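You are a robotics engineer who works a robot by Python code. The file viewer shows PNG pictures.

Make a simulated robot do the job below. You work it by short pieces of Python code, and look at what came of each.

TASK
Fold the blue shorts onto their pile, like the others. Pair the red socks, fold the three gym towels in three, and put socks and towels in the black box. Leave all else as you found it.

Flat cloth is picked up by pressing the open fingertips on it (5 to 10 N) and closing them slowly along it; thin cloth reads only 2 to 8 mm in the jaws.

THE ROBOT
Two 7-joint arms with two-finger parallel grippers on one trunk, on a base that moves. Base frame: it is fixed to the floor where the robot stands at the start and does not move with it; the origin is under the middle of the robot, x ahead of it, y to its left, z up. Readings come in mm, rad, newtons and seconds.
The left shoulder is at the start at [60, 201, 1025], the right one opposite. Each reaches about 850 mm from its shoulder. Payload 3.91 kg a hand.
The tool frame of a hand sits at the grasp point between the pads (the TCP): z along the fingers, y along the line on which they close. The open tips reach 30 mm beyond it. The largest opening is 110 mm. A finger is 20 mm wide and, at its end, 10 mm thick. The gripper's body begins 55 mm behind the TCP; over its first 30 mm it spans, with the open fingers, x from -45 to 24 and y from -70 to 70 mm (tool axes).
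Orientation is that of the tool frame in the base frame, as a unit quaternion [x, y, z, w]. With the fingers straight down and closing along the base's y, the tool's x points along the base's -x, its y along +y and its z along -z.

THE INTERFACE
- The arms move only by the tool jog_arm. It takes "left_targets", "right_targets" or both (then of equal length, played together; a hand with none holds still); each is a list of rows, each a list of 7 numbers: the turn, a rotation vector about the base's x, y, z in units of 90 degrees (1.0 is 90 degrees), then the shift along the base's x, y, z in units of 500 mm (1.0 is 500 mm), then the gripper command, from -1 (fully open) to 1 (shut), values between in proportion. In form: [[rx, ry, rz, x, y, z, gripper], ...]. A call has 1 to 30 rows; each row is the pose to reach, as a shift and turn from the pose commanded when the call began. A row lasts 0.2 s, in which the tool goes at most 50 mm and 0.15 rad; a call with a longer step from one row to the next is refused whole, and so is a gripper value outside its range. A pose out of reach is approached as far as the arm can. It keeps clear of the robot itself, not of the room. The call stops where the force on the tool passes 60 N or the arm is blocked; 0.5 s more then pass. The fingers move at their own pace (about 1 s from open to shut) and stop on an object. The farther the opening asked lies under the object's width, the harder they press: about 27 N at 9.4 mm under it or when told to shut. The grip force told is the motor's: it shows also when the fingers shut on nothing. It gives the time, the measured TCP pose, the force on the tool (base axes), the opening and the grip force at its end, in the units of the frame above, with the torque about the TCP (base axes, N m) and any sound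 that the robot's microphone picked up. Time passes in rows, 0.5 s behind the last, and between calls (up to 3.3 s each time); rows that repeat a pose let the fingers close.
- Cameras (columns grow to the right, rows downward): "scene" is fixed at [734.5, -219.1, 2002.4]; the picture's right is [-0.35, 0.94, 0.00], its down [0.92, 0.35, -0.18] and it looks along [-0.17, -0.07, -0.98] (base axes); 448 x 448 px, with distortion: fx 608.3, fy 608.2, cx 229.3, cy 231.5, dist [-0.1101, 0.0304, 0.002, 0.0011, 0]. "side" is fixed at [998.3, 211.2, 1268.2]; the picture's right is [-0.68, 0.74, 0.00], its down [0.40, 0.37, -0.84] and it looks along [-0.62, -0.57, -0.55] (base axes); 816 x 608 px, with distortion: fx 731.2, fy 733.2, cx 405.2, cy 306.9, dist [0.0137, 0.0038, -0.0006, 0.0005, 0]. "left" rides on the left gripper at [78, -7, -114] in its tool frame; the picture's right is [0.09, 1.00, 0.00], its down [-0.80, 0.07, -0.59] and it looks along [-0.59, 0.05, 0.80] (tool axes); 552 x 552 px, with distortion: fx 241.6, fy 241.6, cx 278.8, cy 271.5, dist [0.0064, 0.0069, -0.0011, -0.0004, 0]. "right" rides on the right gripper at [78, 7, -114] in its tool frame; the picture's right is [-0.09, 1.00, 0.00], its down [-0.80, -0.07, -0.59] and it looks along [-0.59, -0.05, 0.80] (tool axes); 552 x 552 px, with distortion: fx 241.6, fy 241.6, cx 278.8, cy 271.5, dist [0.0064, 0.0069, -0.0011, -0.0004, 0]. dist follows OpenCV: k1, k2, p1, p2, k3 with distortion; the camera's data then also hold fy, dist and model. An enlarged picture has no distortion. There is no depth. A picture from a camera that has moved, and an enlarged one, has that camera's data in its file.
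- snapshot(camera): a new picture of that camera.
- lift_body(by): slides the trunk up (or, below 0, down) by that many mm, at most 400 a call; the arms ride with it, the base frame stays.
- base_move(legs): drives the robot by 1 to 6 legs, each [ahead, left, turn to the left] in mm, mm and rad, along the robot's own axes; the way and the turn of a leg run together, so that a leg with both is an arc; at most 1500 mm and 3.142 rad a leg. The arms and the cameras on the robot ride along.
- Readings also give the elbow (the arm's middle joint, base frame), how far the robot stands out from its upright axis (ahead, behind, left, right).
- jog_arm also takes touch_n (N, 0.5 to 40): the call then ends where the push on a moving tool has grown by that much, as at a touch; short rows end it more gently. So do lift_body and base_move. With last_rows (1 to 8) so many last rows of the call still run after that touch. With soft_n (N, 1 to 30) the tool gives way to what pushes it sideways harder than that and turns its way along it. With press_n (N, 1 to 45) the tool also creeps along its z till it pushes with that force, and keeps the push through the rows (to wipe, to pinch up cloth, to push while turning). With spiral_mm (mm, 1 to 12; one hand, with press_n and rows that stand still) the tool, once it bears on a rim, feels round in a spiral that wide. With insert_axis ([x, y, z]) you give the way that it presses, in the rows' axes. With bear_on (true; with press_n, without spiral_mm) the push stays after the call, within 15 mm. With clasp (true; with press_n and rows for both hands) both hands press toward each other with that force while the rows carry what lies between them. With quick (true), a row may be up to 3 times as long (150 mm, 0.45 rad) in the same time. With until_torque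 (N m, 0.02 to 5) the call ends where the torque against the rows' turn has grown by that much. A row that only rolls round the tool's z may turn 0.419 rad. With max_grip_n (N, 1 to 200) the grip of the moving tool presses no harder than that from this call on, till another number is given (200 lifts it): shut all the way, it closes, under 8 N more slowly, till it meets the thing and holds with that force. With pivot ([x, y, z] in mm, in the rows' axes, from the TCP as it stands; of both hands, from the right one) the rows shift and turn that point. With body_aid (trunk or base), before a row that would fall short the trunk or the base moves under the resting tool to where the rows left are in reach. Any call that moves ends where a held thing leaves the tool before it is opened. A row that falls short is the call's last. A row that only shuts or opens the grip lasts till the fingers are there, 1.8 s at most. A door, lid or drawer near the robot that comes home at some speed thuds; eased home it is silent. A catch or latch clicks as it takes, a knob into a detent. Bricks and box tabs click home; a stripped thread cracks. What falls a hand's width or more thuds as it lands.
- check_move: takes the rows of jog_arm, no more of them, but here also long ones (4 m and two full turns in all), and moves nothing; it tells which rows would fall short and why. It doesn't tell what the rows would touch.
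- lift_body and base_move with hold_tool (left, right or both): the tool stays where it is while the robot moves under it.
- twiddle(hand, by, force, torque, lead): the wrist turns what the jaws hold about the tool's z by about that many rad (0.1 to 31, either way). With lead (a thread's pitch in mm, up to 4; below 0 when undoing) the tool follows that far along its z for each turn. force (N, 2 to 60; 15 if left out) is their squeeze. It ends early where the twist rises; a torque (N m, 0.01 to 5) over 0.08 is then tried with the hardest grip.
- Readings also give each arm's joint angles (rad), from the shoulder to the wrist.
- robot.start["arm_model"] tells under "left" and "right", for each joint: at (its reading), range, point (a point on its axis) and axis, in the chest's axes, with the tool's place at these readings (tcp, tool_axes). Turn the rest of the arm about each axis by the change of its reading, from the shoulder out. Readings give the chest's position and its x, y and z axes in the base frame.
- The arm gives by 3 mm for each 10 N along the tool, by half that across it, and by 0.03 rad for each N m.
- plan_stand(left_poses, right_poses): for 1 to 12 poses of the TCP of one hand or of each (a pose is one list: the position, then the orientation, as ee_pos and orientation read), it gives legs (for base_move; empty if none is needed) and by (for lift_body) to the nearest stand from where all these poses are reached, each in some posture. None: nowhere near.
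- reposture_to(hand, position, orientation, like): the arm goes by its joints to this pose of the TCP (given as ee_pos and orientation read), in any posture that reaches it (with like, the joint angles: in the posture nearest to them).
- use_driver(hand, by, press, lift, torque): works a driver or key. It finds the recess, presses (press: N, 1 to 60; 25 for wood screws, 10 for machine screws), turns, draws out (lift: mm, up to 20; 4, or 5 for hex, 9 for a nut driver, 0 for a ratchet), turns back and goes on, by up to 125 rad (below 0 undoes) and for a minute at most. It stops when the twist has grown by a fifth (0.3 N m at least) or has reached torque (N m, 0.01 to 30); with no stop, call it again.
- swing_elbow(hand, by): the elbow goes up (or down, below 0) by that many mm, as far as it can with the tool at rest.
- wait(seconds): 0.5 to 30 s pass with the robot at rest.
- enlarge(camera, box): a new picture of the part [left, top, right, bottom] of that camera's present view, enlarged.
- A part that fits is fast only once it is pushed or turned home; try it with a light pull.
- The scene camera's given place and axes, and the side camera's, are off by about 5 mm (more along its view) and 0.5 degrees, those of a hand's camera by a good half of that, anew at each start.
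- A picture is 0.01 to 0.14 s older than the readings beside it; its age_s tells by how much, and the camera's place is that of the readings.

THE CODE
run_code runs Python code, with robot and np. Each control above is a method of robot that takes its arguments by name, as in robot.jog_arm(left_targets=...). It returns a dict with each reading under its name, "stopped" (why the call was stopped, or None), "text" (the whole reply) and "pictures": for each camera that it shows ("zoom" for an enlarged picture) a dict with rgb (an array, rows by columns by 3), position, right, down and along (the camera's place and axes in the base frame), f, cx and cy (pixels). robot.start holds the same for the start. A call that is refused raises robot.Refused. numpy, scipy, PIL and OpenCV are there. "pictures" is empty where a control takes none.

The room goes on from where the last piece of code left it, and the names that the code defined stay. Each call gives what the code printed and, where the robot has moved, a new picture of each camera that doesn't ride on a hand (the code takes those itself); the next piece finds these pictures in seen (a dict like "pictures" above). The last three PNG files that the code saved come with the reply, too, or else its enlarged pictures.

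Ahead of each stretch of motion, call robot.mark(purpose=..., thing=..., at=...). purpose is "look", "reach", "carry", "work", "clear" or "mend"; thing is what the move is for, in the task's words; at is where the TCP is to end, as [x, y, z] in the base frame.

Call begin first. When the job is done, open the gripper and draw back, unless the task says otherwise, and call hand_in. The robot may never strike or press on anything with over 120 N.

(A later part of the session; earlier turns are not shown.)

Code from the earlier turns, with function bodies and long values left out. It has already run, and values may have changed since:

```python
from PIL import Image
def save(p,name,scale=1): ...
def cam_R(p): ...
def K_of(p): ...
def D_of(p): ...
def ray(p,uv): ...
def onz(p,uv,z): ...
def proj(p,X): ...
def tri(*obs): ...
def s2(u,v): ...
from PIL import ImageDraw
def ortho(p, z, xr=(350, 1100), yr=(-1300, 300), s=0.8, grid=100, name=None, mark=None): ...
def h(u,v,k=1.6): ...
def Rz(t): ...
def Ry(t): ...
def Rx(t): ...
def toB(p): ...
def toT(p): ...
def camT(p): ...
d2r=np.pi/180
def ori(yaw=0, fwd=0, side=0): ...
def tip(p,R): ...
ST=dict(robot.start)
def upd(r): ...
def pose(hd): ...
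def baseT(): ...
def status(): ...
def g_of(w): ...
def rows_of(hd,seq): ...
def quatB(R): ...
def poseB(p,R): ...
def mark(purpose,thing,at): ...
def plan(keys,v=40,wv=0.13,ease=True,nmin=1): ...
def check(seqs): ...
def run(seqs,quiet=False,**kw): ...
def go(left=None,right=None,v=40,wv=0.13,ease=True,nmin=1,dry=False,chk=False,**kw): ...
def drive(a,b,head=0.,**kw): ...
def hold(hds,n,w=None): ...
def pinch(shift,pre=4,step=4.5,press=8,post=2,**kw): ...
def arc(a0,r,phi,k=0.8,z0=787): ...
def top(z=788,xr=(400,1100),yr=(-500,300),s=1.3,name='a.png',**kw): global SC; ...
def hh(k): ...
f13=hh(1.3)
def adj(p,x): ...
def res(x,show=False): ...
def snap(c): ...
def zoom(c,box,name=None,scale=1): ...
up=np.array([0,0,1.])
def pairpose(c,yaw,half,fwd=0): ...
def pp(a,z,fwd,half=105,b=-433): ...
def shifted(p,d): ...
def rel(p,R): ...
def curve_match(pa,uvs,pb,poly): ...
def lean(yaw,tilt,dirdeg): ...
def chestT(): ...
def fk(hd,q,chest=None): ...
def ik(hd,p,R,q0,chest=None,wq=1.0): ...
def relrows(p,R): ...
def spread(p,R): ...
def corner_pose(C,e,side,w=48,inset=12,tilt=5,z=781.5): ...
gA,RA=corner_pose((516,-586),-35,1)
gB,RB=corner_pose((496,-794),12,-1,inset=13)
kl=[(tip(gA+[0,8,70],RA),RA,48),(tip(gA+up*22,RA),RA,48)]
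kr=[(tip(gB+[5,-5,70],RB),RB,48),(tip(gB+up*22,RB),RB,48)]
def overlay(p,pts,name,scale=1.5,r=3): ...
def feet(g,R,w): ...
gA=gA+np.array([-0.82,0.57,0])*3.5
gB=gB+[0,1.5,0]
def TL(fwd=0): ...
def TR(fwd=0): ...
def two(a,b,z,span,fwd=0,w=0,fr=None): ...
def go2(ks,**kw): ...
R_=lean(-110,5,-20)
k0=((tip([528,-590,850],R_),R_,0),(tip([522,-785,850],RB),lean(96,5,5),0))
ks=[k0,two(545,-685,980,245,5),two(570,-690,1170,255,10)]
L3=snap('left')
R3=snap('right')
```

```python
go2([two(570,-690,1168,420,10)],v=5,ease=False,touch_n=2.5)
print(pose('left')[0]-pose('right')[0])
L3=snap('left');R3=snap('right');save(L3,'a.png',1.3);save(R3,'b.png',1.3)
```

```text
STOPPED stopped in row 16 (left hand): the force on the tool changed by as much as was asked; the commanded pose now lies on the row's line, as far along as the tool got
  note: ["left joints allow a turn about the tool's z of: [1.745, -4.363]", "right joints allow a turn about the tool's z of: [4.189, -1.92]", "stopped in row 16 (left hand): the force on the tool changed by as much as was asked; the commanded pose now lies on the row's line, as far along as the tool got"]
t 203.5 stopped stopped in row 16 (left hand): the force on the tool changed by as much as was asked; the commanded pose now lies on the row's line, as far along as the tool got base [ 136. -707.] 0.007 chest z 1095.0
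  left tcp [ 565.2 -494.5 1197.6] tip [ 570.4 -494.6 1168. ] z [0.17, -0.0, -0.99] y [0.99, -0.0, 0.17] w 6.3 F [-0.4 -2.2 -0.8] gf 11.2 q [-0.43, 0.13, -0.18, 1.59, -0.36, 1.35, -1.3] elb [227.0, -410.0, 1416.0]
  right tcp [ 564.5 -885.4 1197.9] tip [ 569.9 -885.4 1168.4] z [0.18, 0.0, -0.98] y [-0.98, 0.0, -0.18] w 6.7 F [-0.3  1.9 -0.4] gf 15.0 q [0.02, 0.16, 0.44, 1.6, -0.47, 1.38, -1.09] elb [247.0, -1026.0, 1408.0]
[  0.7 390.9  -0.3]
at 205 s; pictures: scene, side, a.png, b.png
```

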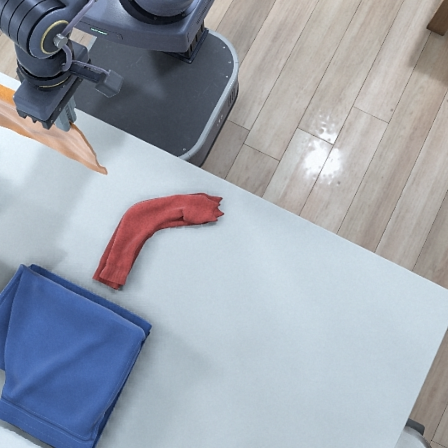

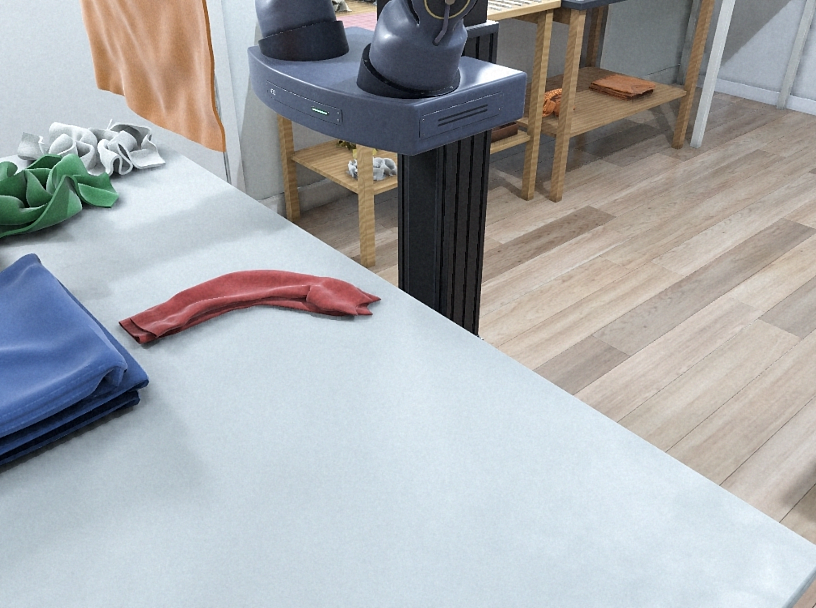

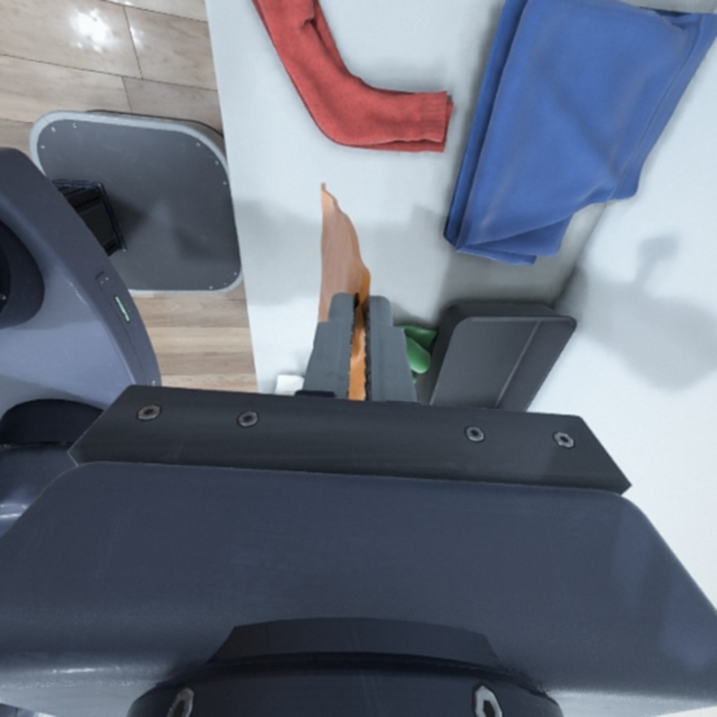

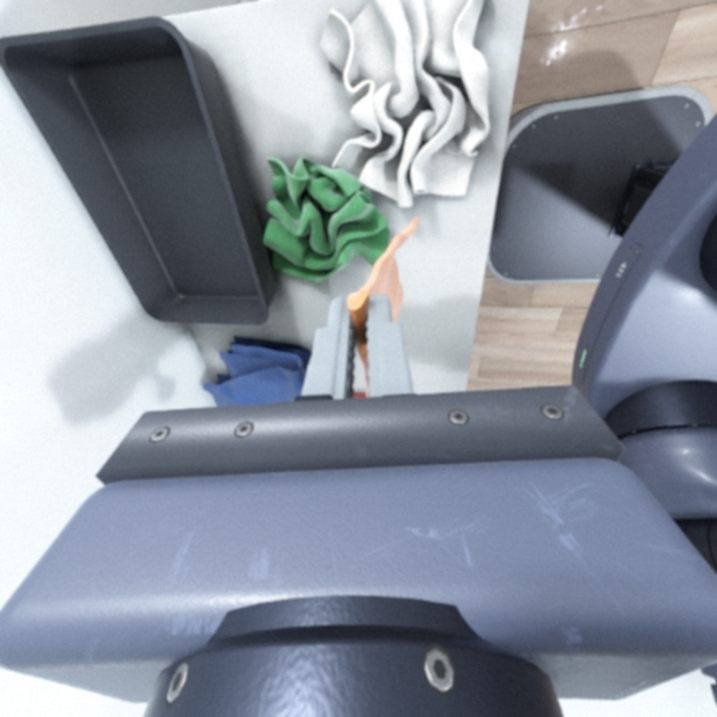

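```python
SC=snap('scene');SD=snap('side')
print('bottom left',tri((SC,(106,173)),(SD,(225,151))),tri((L3,f13(323,184)),(SD,(225,151))))
print('bottom right',tri((R3,f13(418,217)),(SD,(97,90))))
Rbox=R3;Lbox=L3
zb=zoom('right',[0,0,230,260],'b.png',1.8)
ortho(R3,858,xr=(750,1150),yr=(-1120,-620),s=2,grid=50,name='a.png')
ortho(R3,783,xr=(440,1150),yr=(-1120,-620),s=1.5,grid=50,name='c.png')
```

```text
bottom left (array([ 572.9, -475.3,  939.9]), [0.7, 0.7]) (array([ 567.2, -477.2,  937.7]), [3.5, 3.5])
bottom right (array([ 561.8, -874. ,  922.1]), [10.3, 10.3])
at 207 s; pictures: b.png, a.png, c.png
```

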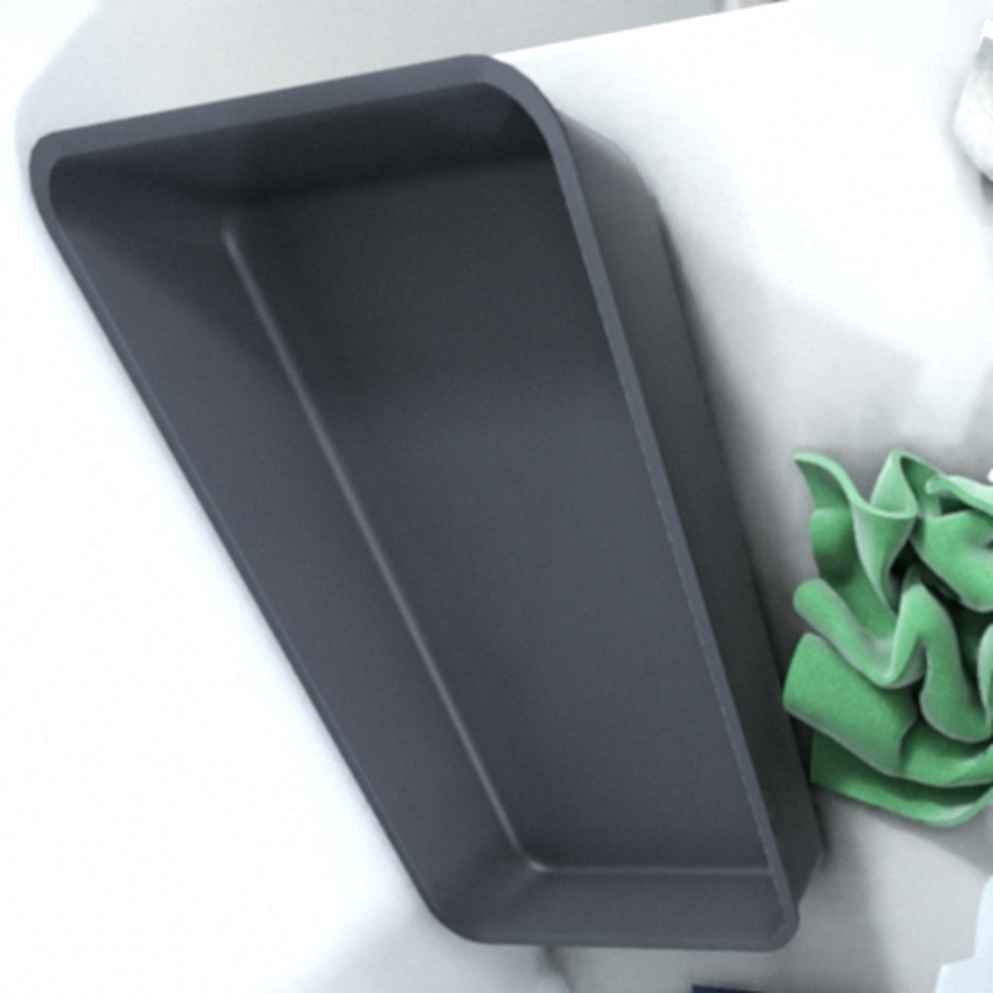

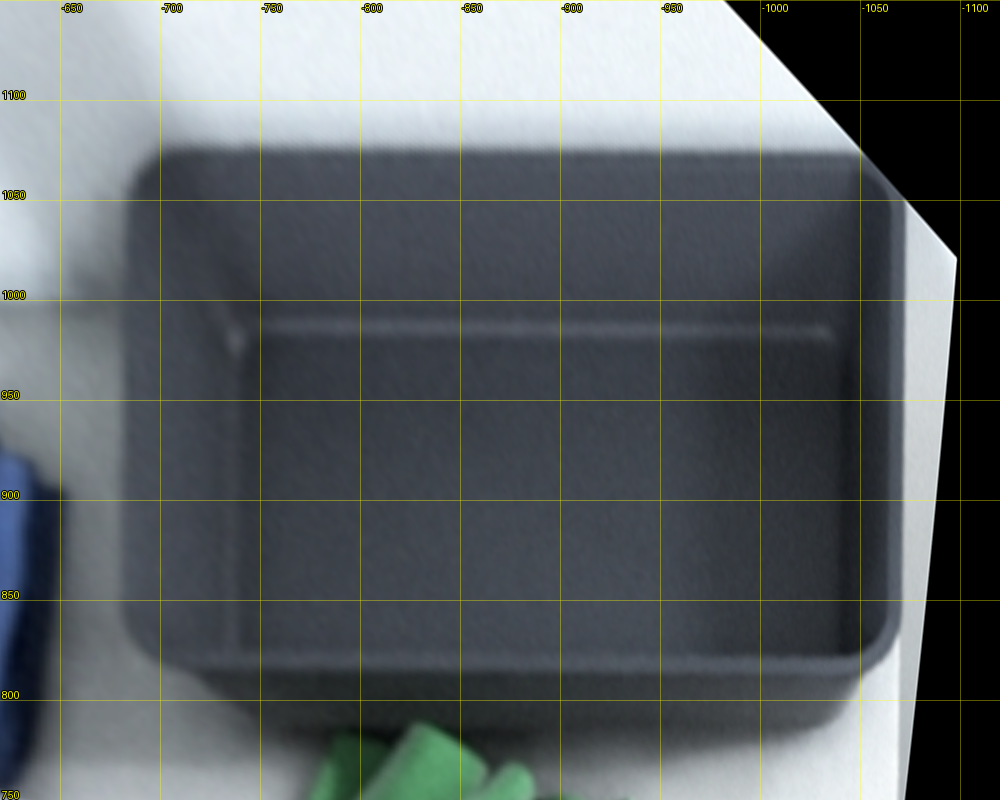

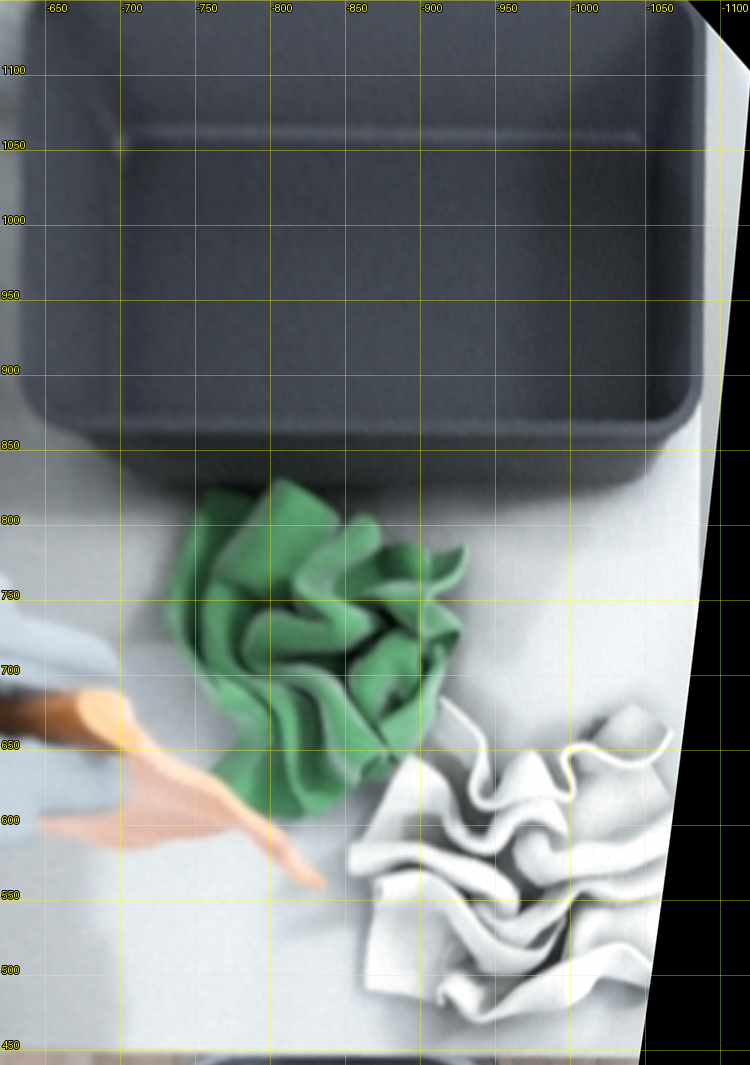

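```python
mark('carry','gym towels',[520,185,815])
drive(150,-25,0);status()
ks=[two(740,-8,1075,389,10),two(772,-8,1022,389,12),two(705,-8,975,389,14),two(610,-8,880,389,14),two(545,-8,812,389,10),two(522,-8,790,389,6)]
q=go2(ks,dry=True)
go2(ks[:2],v=28,quiet=True)
mark('work','gym towels',ks[-1][0][0])
go2(ks[2:],v=20)
top(783,xr=(420,850),yr=(-330,280),s=1.8)
```

```text
t 210.7 stopped None base [147. -24.] -0.007 chest z 1095.0
  left tcp [ 585.1  184.6 1197.2] tip [ 590.3  184.4 1167.6] z [0.17, -0.01, -0.99] y [0.98, -0.01, 0.17] w 6.3 F [-0.6 -2.2 -0.5] gf 11.2 q [-0.43, 0.13, -0.18, 1.59, -0.36, 1.35, -1.3] elb [249.0, 274.0, 1416.0]
  right tcp [ 578.7 -206.4 1197.8] tip [ 584.1 -206.4 1168.3] z [0.18, 0.0, -0.98] y [-0.98, 0.02, -0.18] w 6.7 F [-0.2  1.9 -0.5] gf 14.8 q [0.02, 0.16, 0.44, 1.6, -0.47, 1.38, -1.09] elb [260.0, -342.0, 1408.0]
check 17 rows: every row is in reach
  note: ["left joints allow a turn about the tool's z of: [1.745, -5.061]", "right joints allow a turn about the tool's z of: [4.887, -1.92]"]
  note: ["left joints allow a turn about the tool's z of: [2.793, -5.934]", "right joints allow a turn about the tool's z of: [5.76, -2.793]"]
t 218.0 stopped None base [147. -24.] -0.007 chest z 1094.9
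  left tcp [519.5 186.5 820. ] tip [522.8 186.4 790.2] z [0.11, -0.0, -0.99] y [0.99, -0.0, 0.11] w 6.3 F [-0.2 -1.7 -0.5] gf 10.9 q [-0.26, 0.82, -0.45, 2.2, -0.46, 0.04, -1.15] elb [449.0, 193.0, 1333.0]
  right tcp [ 518.2 -202.6  820.8] tip [ 521.5 -202.6  791. ] z [0.11, -0.0, -0.99] y [-0.99, 0.0, -0.11] w 6.7 F [-0.1  1.4 -0.2] gf 14.3 q [-0.16, 0.82, -0.18, 2.2, -1.42, 0.23, -0.15] elb [448.0, -270.0, 1326.0]
at 218 s; pictures: scene, side, a.png
```

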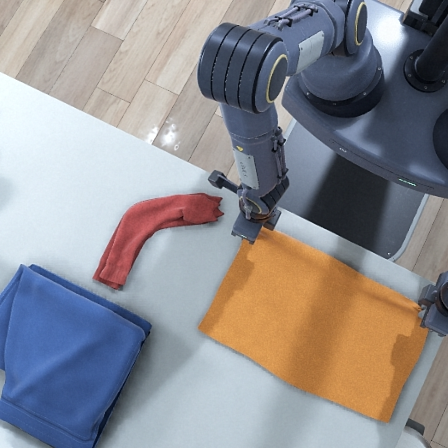

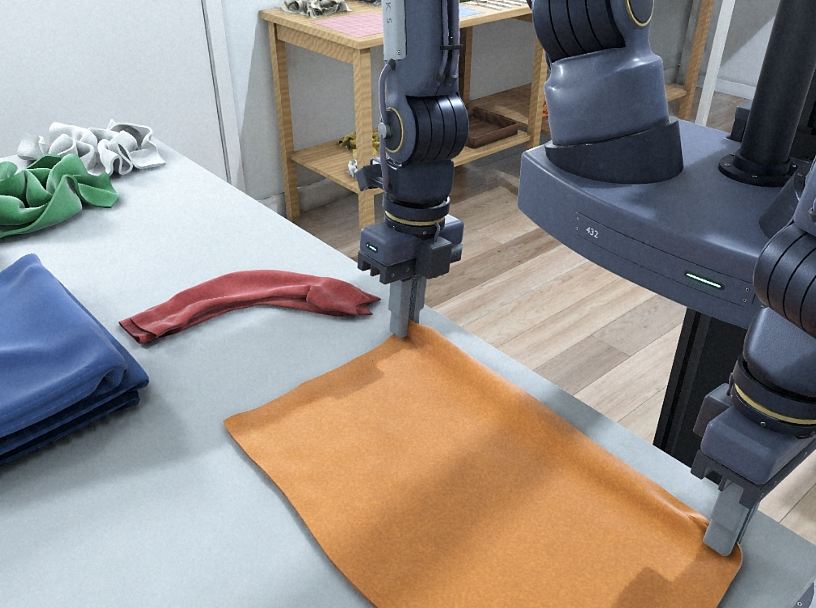

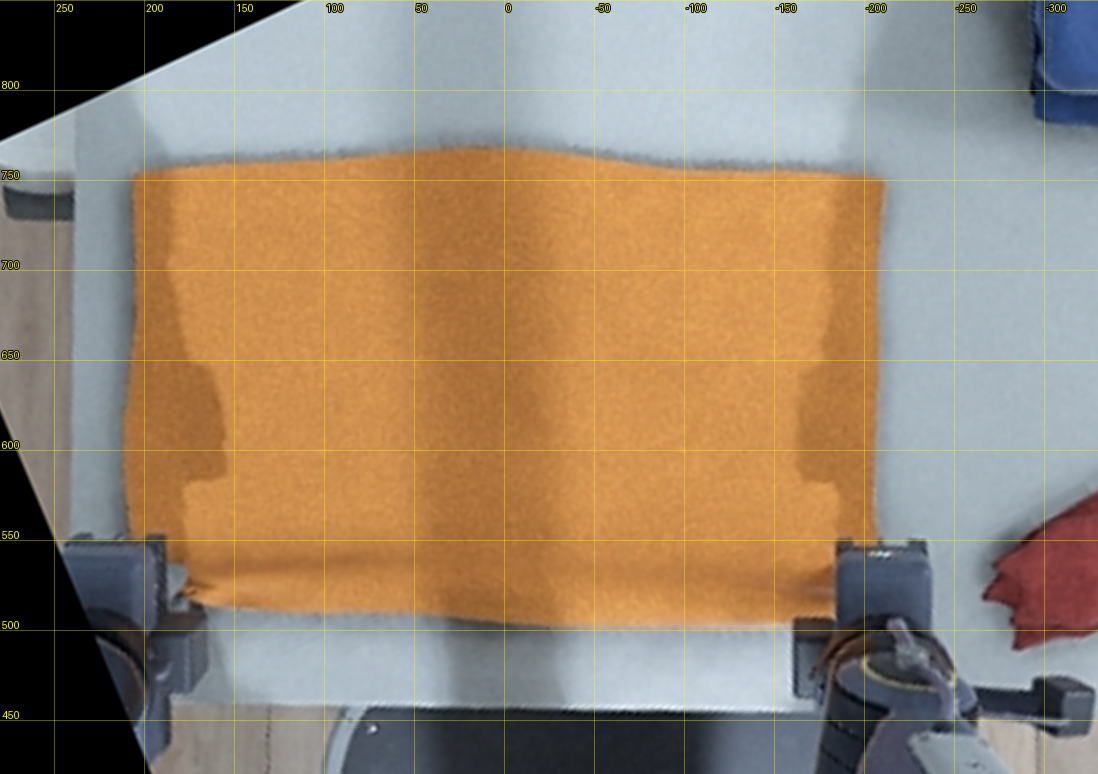

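```python
def unpinch(dirs,zc,w=46,lift=(6,20,40)):
    """open while the finger on the cloth body stays put; dirs: unit vector from body toward the free edge"""
    seqs={}
    for hd,d in dirs.items():
        p,R=pose(hd);d=np.array(d,float);p=p.copy();p[2]+=zc-(p+30*R[:,2])[2];w0=ST[hd+'_width'];l=[(p,R,0)]
        for i in range(1,7):
            wi=w0+(w-w0)*min(1,i/5)
            l.append((p+d*(w-w0)/2*max(0,i-1)/5,R,max(wi,14)))
        e=l[-1][0];l+=[(e+d*1.5,R,w)]+[(e+d*2+up*z,R,w) for z in lift]
        seqs[hd]=l
    return run(seqs,quiet=True)
mark('clear','gym towels',[500,187,850])
unpinch({'left':[-1,0,0],'right':[-1,0,0]},784)
Rq=lean(0,5,-90)
mark('reach','gym towels',[742,188,815])
go(left=[(tip([600,192,860],Rq),lean(-50,4,-40),48),(tip([742,190,830],Rq),Rq,48)],right=[(tip([500,-90,860],Rq),lean(50,4,-40),48),(tip([495,130,850],Rq),Rq,48)],v=40,wv=0.14)
L3=snap('left');R3=snap('right')
ortho(L3,783,xr=(650,850),yr=(80,280),s=3,grid=50,name='a.png');ortho(R3,783,xr=(420,620),yr=(60,260),s=3,grid=50,name='b.png')
save(R3,'c.png',1.5)
```

```text
note: ["left joints allow a turn about the tool's z of: [2.618, -5.934]", "right joints allow a turn about the tool's z of: [5.76, -2.793]"]
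  note: ["left joints allow a turn about the tool's z of: [3.316, -1.047]", "right joints allow a turn about the tool's z of: [2.269, -4.712]"]
t 224.9 stopped None base [147. -24.] -0.007 chest z 1095.7
  left tcp [742.4 192.9 860.6] tip [742.2 190.3 830.7] z [-0.01, -0.09, -1.0] y [-0.0, 1.0, -0.09] w 46.2 F [-0.4 -0.3 -0.6] gf 0.0 q [-0.18, 1.08, -0.51, 1.22, 0.22, 0.9, -0.2] elb [501.0, 177.0, 1264.0]
  right tcp [495.6 131.7 880.1] tip [495.5 128.9 850.2] z [-0.0, -0.09, -1.0] y [-0.0, 1.0, -0.09] w 48.8 F [-0.2 -0.1  0. ] gf 0.1 q [-0.92, 1.15, -0.04, 1.51, -0.32, 0.86, 1.14] elb [396.0, -45.0, 1309.0]
at 225 s; pictures: scene, side, a.png, b.png, c.png
```

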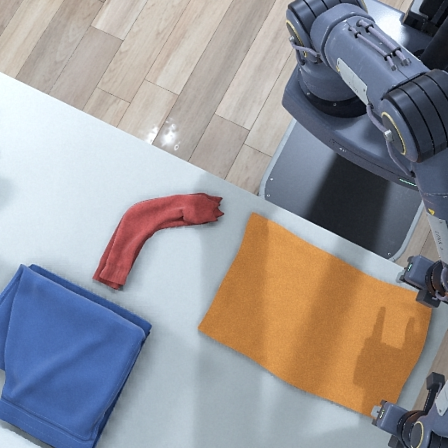

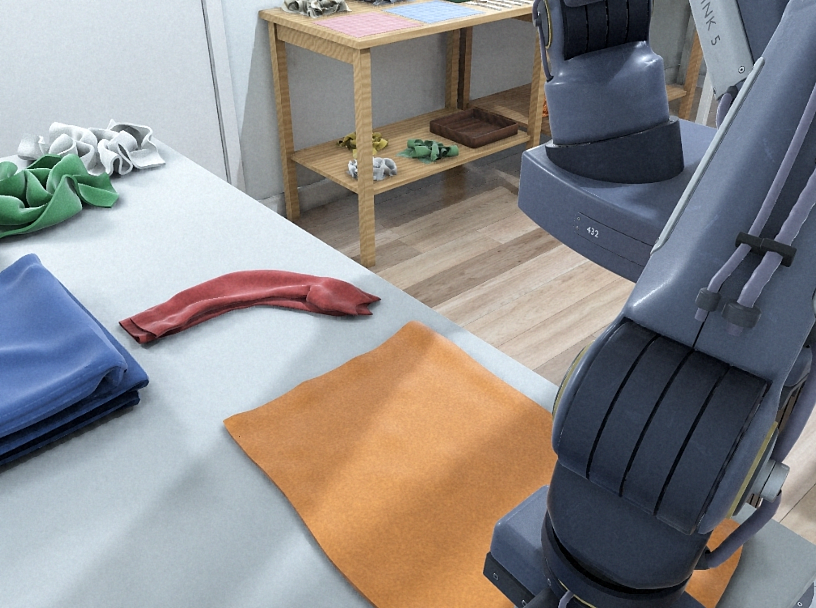

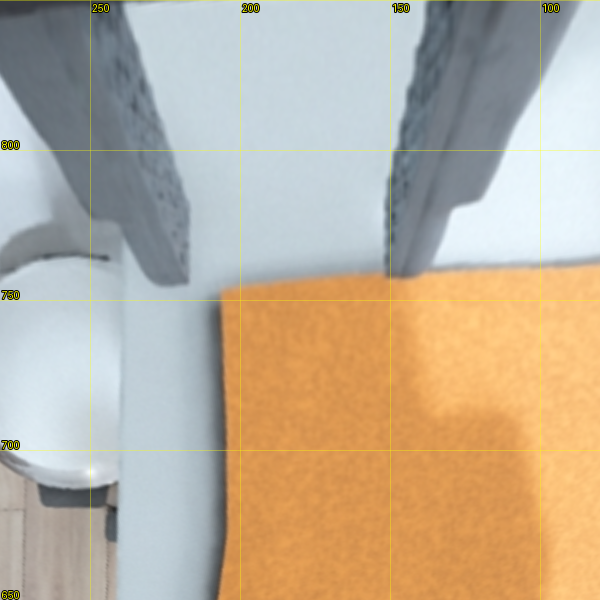

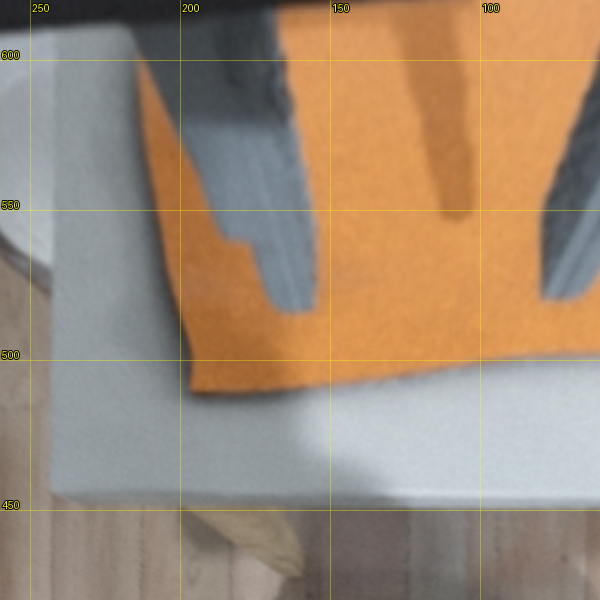

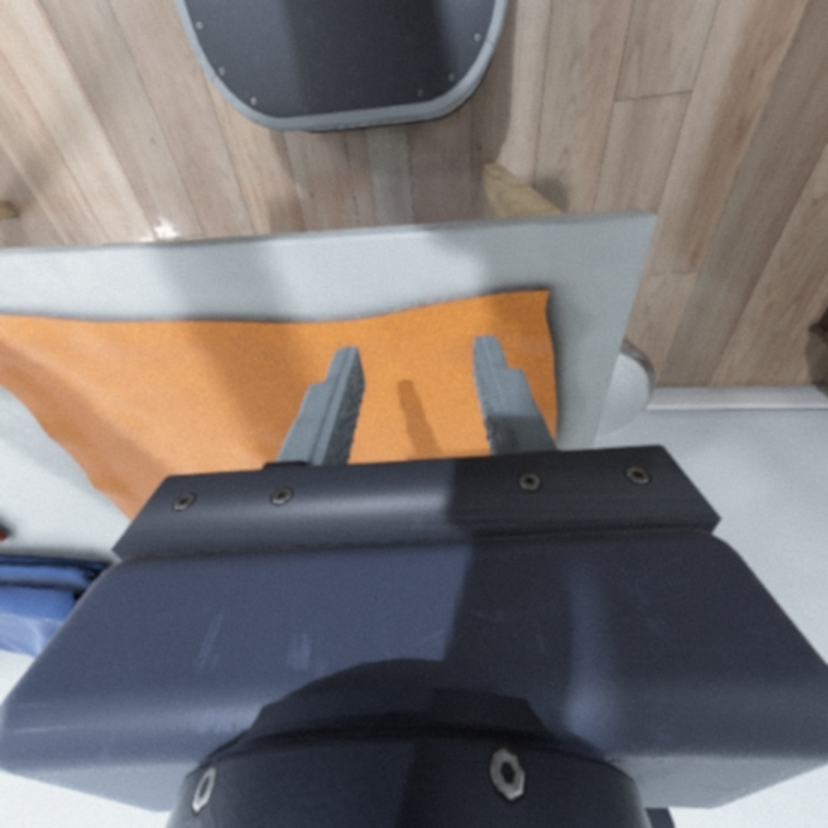

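```python
gF=np.array([742,188,781.5]);gN=np.array([503,180.5,781.5])
mark('reach','gym towels',tip(gN,Rq))
go(left=[(tip(gF+up*22,Rq),Rq,44),(tip(gF+up*3,Rq),Rq,44)],right=[(tip(gN+up*28,Rq),Rq,44),(tip(gN+up*3,Rq),Rq,44)],v=22,quiet=True)
pinch({'left':[0,-17,0],'right':[0,-17,0]},pre=4,step=5,press=7)
zl=zoom('left',[130,100,430,400],'a.png',1.2);zr=zoom('right',[130,100,430,400],'b.png',1.2)
def nf(b,z,side=-5,aF=742,aN=503,db=4,w=0):
    R=ori(0,0,side);return (tip([aF,b+db,z],R),R,w),(tip([aN,b-db,z],R),R,w)
ks=[nf(140,830,-5),nf(-70,1025,-5),nf(-207,900,5),nf(-115,797,-5)]
q=go2(ks,dry=True)
```

```text
note: ["left joints allow a turn about the tool's z of: [3.316, -0.698]", "right joints allow a turn about the tool's z of: [1.047, -4.538]"]
  note: ["left joints allow a turn about the tool's z of: [3.491, -0.873]", "right joints allow a turn about the tool's z of: [1.222, -4.538]"]
t 230.0 stopped None base [147. -24.] -0.007 chest z 1094.9
  left tcp [742.7 173.9 812.7] tip [742.8 171.2 782.8] z [0.0, -0.09, -1.0] y [-0.0, 1.0, -0.09] w 4.1 F [-0.7  1.7  6.3] gf 27.6 q [-0.17, 1.18, -0.48, 1.2, 0.24, 0.81, -0.18] elb [516.0, 169.0, 1235.0]
  right tcp [503.4 167.7 813.2] tip [503.5 165.3 783.3] z [0.0, -0.08, -1.0] y [-0.0, 1.0, -0.08] w 6.7 F [-0.7  1.9  6.6] gf 16.5 q [-0.91, 1.36, -0.03, 1.34, -0.33, 0.81, 1.16] elb [411.0, -7.0, 1250.0]
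check 21 rows: left hand would fall short: row 15, 16, 17 (row 15: joint 4 at its end (1 is at the shoulder); short by 25.0 mm and 0.017 rad; the last pose is in reach with the trunk moved by 50.0 mm; with body_aid the robot looks for a place from which the rows are in reach)
at 230 s; pictures: scene, side, a.png, b.png
```

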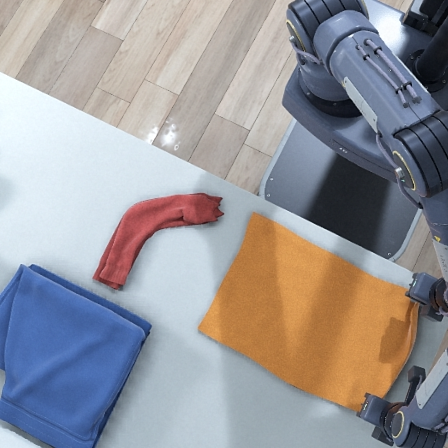

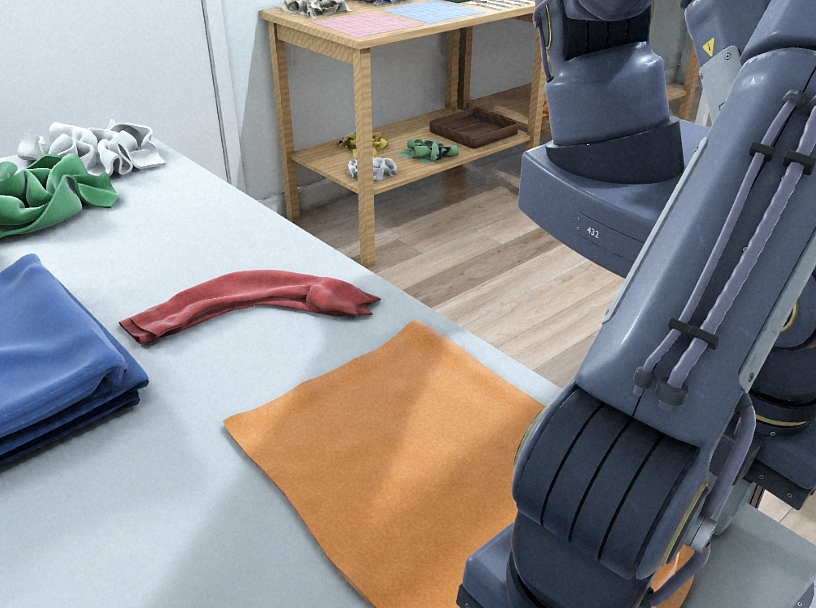

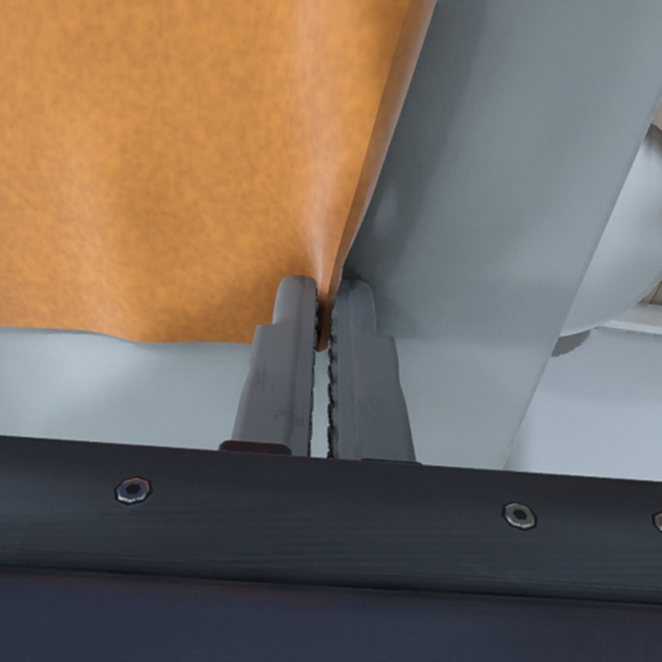

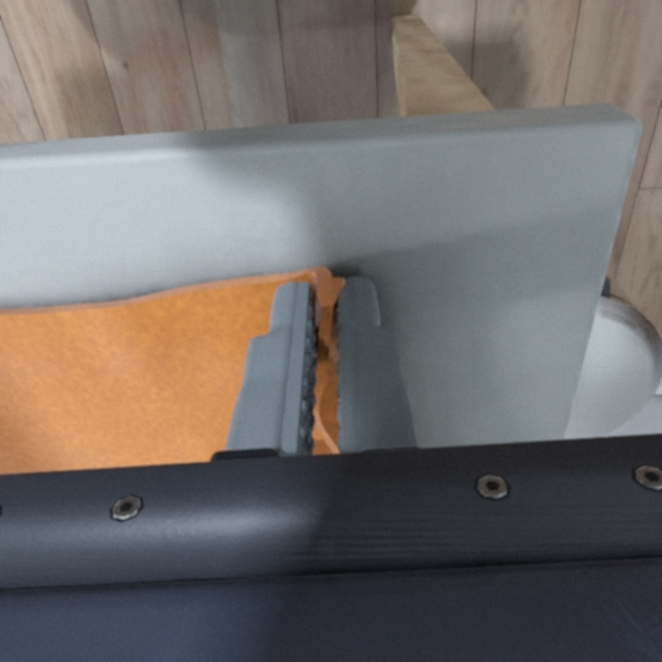

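```python
def nf(b,z,side=-5,fw=0,aF=742,aN=503,db=4,w=0):
    Rl=ori(0,fw,side);Rr=ori(0,0,side);return (tip([aF,b+db,z],Rl),Rl,w),(tip([aN,b-db,z],Rr),Rr,w)
ks=[nf(152,815,-5),nf(60,905,-5,4),nf(-55,1010,-3,12),nf(-85,1010,-2,14),nf(-150,952,0,16,aN=502),nf(-205,900,0,17,aN=501)]
q=go2(ks+[nf(-115,797,-5,8)],dry=True)
mark('work','gym towels',[742,-115,825])
go2(ks,v=22)
top(790,xr=(420,850),yr=(-330,280),s=1.6)
L3=snap('left');R3=snap('right');save(R3,'b.png',1.3)
zs=zoom('side',[150,230,650,608],'c.png',1.2)
```

```text
check 19 rows: every row is in reach
  note: ["left joints allow a turn about the tool's z of: [4.014, -2.443]", "right joints allow a turn about the tool's z of: [3.491, -4.014]"]
t 236.4 stopped None base [147. -24.] -0.007 chest z 1095.1
  left tcp [ 732.7 -202.2  925.3] tip [ 741.3 -202.2  896.6] z [0.29, 0.0, -0.96] y [0.0, 1.0, 0.0] w 4.1 F [-0.6 -0.1 -0.5] gf 27.1 q [-0.87, 1.42, -0.58, 0.81, 0.15, 0.97, 0.63] elb [422.0, -48.0, 1231.0]
  right tcp [ 500.3 -210.4  927.6] tip [ 500.  -210.5  897.6] z [-0.01, -0.0, -1.0] y [-0.0, 1.0, -0.0] w 4.4 F [ 0.1 -0.1  0. ] gf 26.7 q [-0.31, 0.46, -0.24, 2.2, -0.46, 0.58, 0.49] elb [348.0, -287.0, 1395.0]
at 236 s; pictures: scene, side, a.png, b.png, c.png
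```

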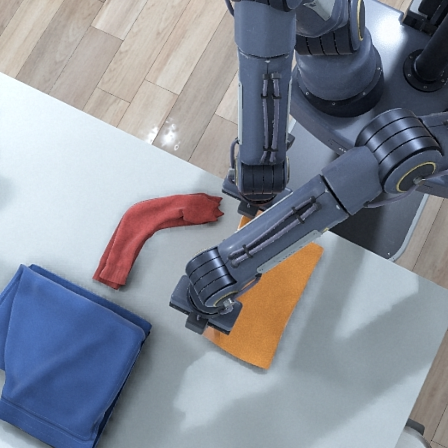

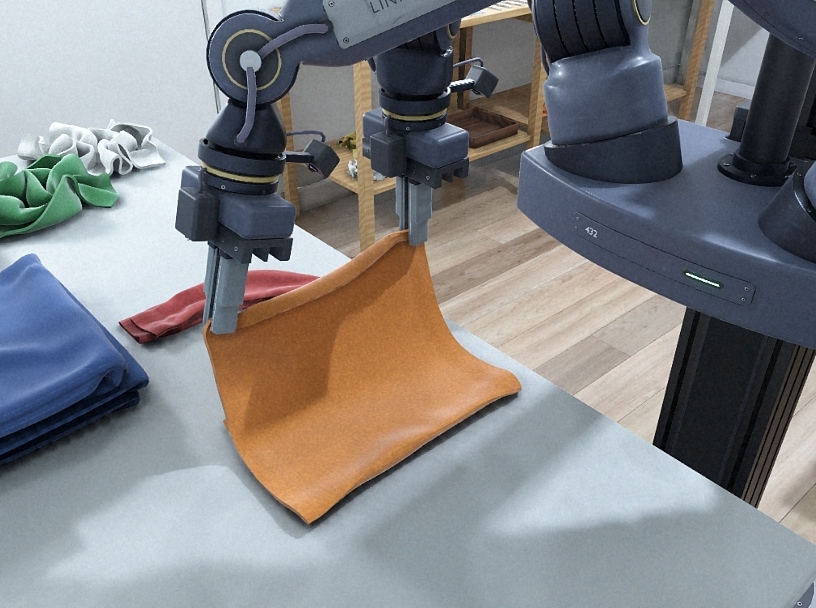

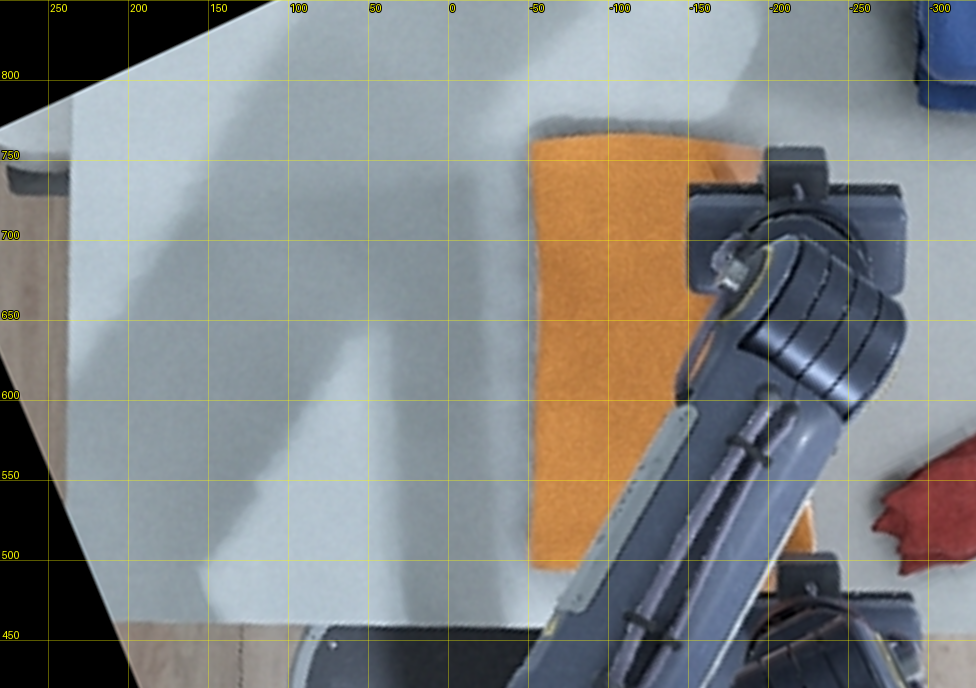

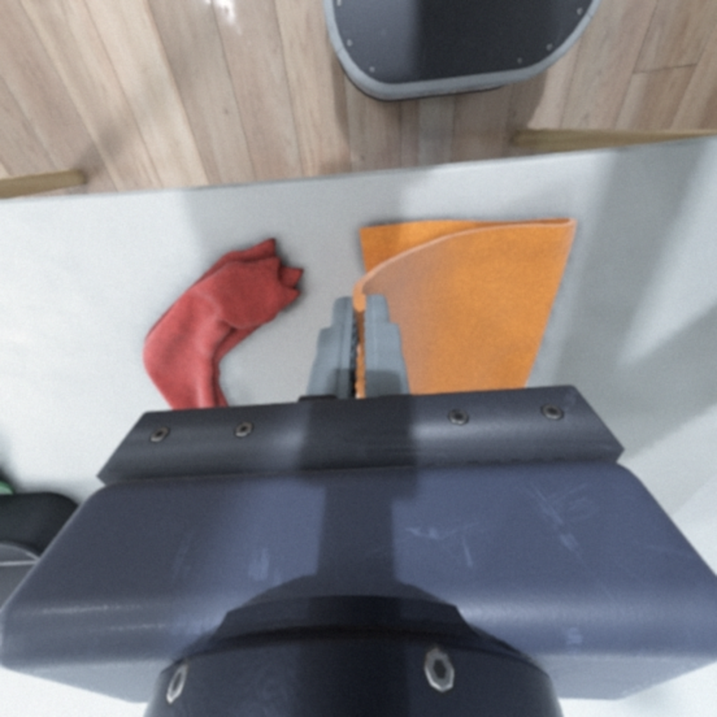

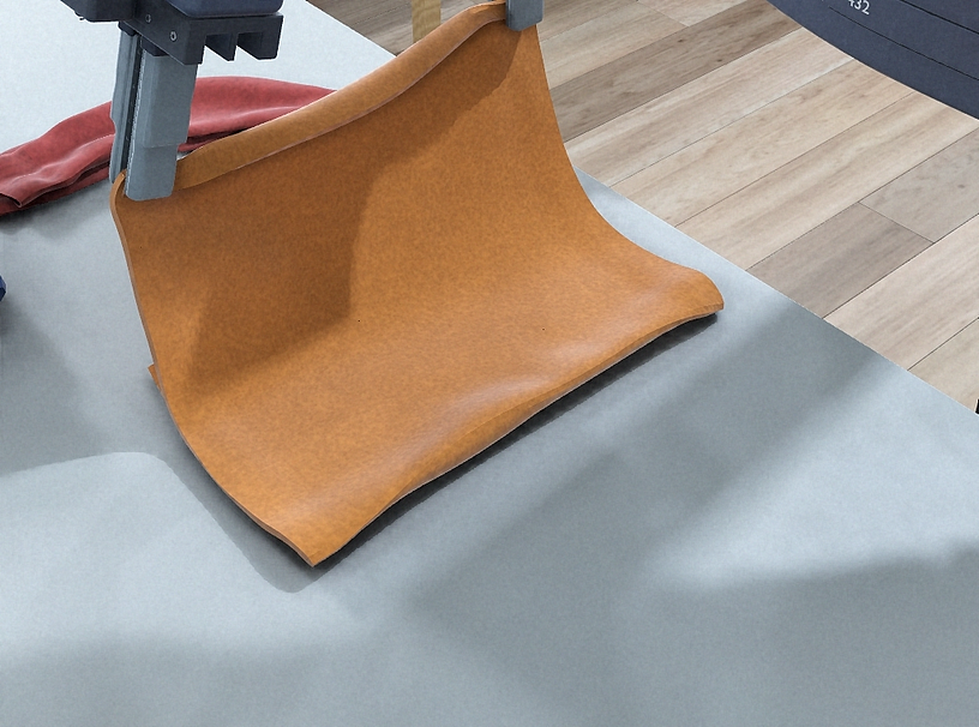

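```python
ks=[nf(-238,905,0,21,aN=500,aF=740)]
q=go2(ks,dry=True)
go2(ks,v=8)
top(790,xr=(420,850),yr=(-330,80),s=1.6)
R3=snap('right');ortho(R3,785,xr=(440,620),yr=(-300,0),s=3,grid=50,name='b.png')
```

```text
check 1 rows: every row is in reach
  note: ["left joints allow a turn about the tool's z of: [4.014, -2.443]", "right joints allow a turn about the tool's z of: [3.665, -3.84]"]
t 237.9 stopped None base [147. -24.] -0.007 chest z 1095.1
  left tcp [ 729.3 -233.8  932.7] tip [ 740.1 -233.6  904.7] z [0.36, 0.01, -0.93] y [-0.0, 1.0, 0.0] w 4.1 F [-0.7  0.2 -1.3] gf 26.9 q [-0.93, 1.46, -0.62, 0.74, 0.13, 0.97, 0.72] elb [409.0, -65.0, 1221.0]
  right tcp [ 500.6 -241.2  934.4] tip [ 500.7 -241.2  904.4] z [0.01, 0.0, -1.0] y [-0.0, 1.0, 0.0] w 4.4 F [-0.2 -0.  -0.3] gf 26.9 q [-0.23, 0.4, -0.25, 2.2, -0.46, 0.59, 0.38] elb [333.0, -305.0, 1398.0]
at 238 s; pictures: scene, side, a.png, b.png
```

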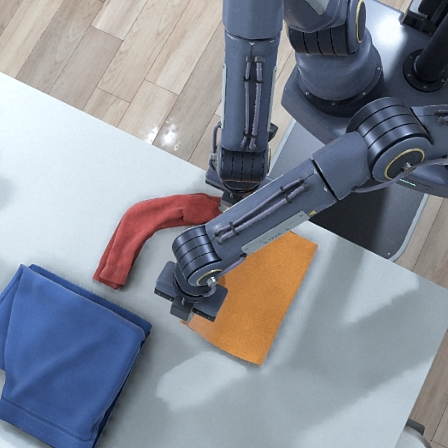

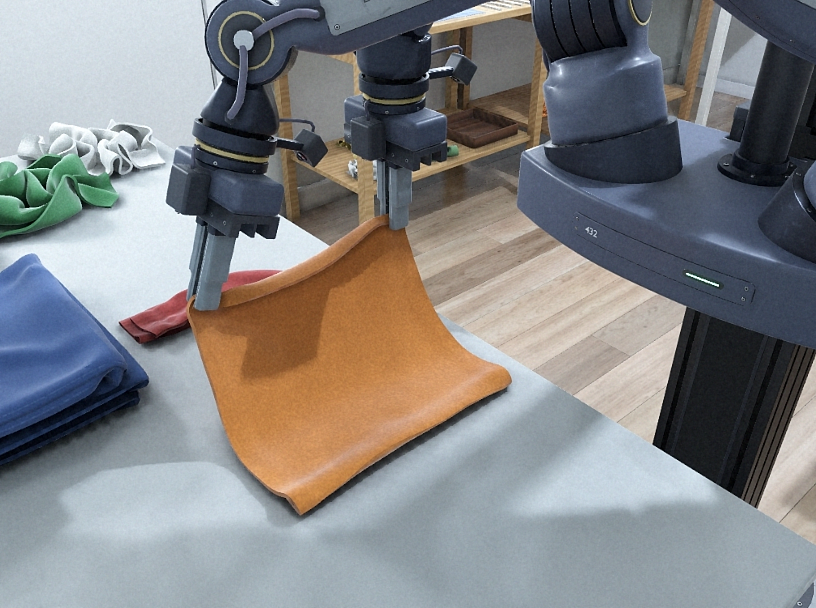

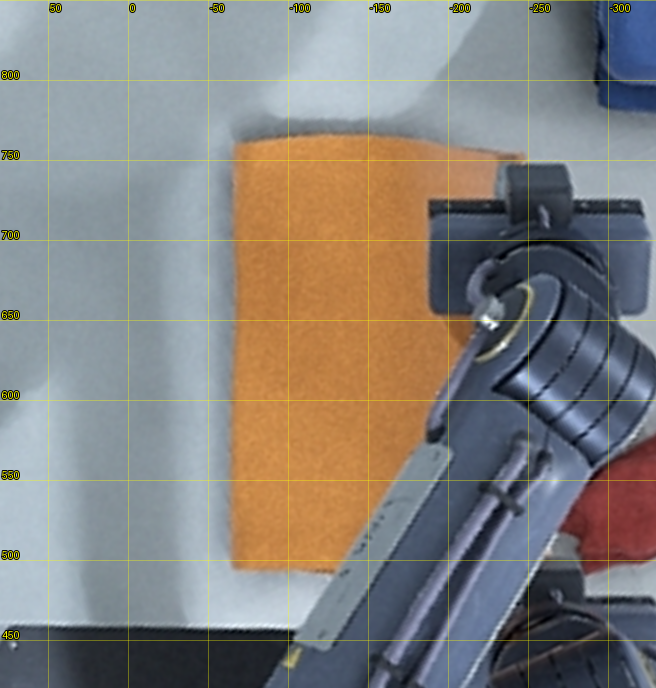

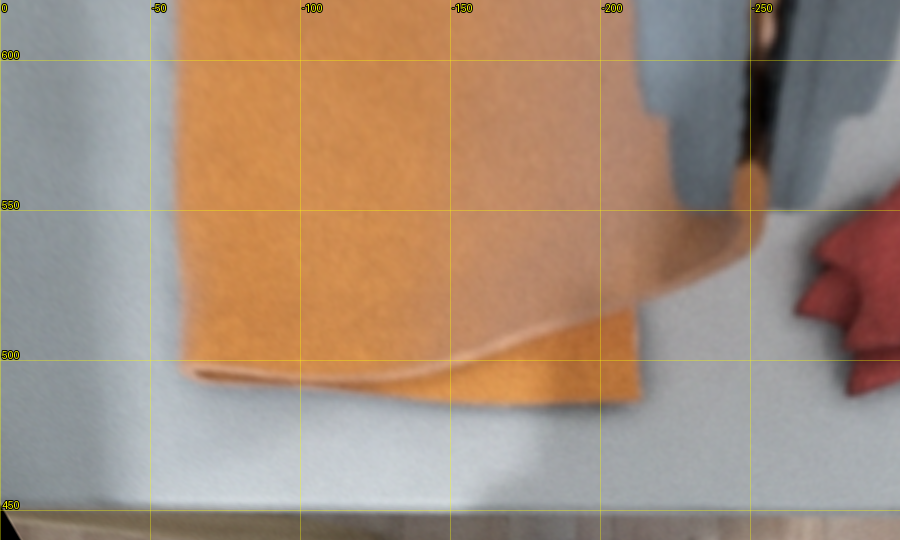

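```python
ks=[nf(-249,903,0,22,aN=499,aF=740),nf(-225,880,0,20,aN=499,aF=741),nf(-195,866,-2,16,aN=499,aF=742),nf(-152,836,-5,11,aN=499,aF=743),nf(-121,803,-6,7,aN=499,aF=743)]
go2(ks,v=12)
top(790,xr=(420,850),yr=(-330,80),s=1.6)
R3=snap('right');ortho(R3,790,xr=(440,620),yr=(-300,0),s=3,grid=50,name='b.png')
zs=zoom('side',[150,230,650,608],'c.png',1.2)
```

```text
note: ["left joints allow a turn about the tool's z of: [3.84, -1.222]", "right joints allow a turn about the tool's z of: [2.443, -4.538]"]
t 242.5 stopped None base [147. -24.] -0.007 chest z 1094.5
  left tcp [ 739.3 -113.3  833.4] tip [ 743.  -116.5  803.8] z [0.12, -0.11, -0.99] y [-0.0, 0.99, -0.11] w 4.1 F [-0.9 -0.5 -0.4] gf 26.6 q [-0.63, 1.4, -0.45, 0.99, 0.23, 0.8, 0.37] elb [476.0, 10.0, 1216.0]
  right tcp [ 498.7 -122.   832.8] tip [ 498.6 -125.   803. ] z [-0.0, -0.1, -0.99] y [0.0, 0.99, -0.1] w 4.4 F [ 0.2 -0.1  0.1] gf 27.1 q [-0.62, 0.93, -0.33, 2.11, -0.48, 0.34, 0.85] elb [428.0, -149.0, 1338.0]
at 243 s; pictures: scene, side, a.png, b.png, c.png
```

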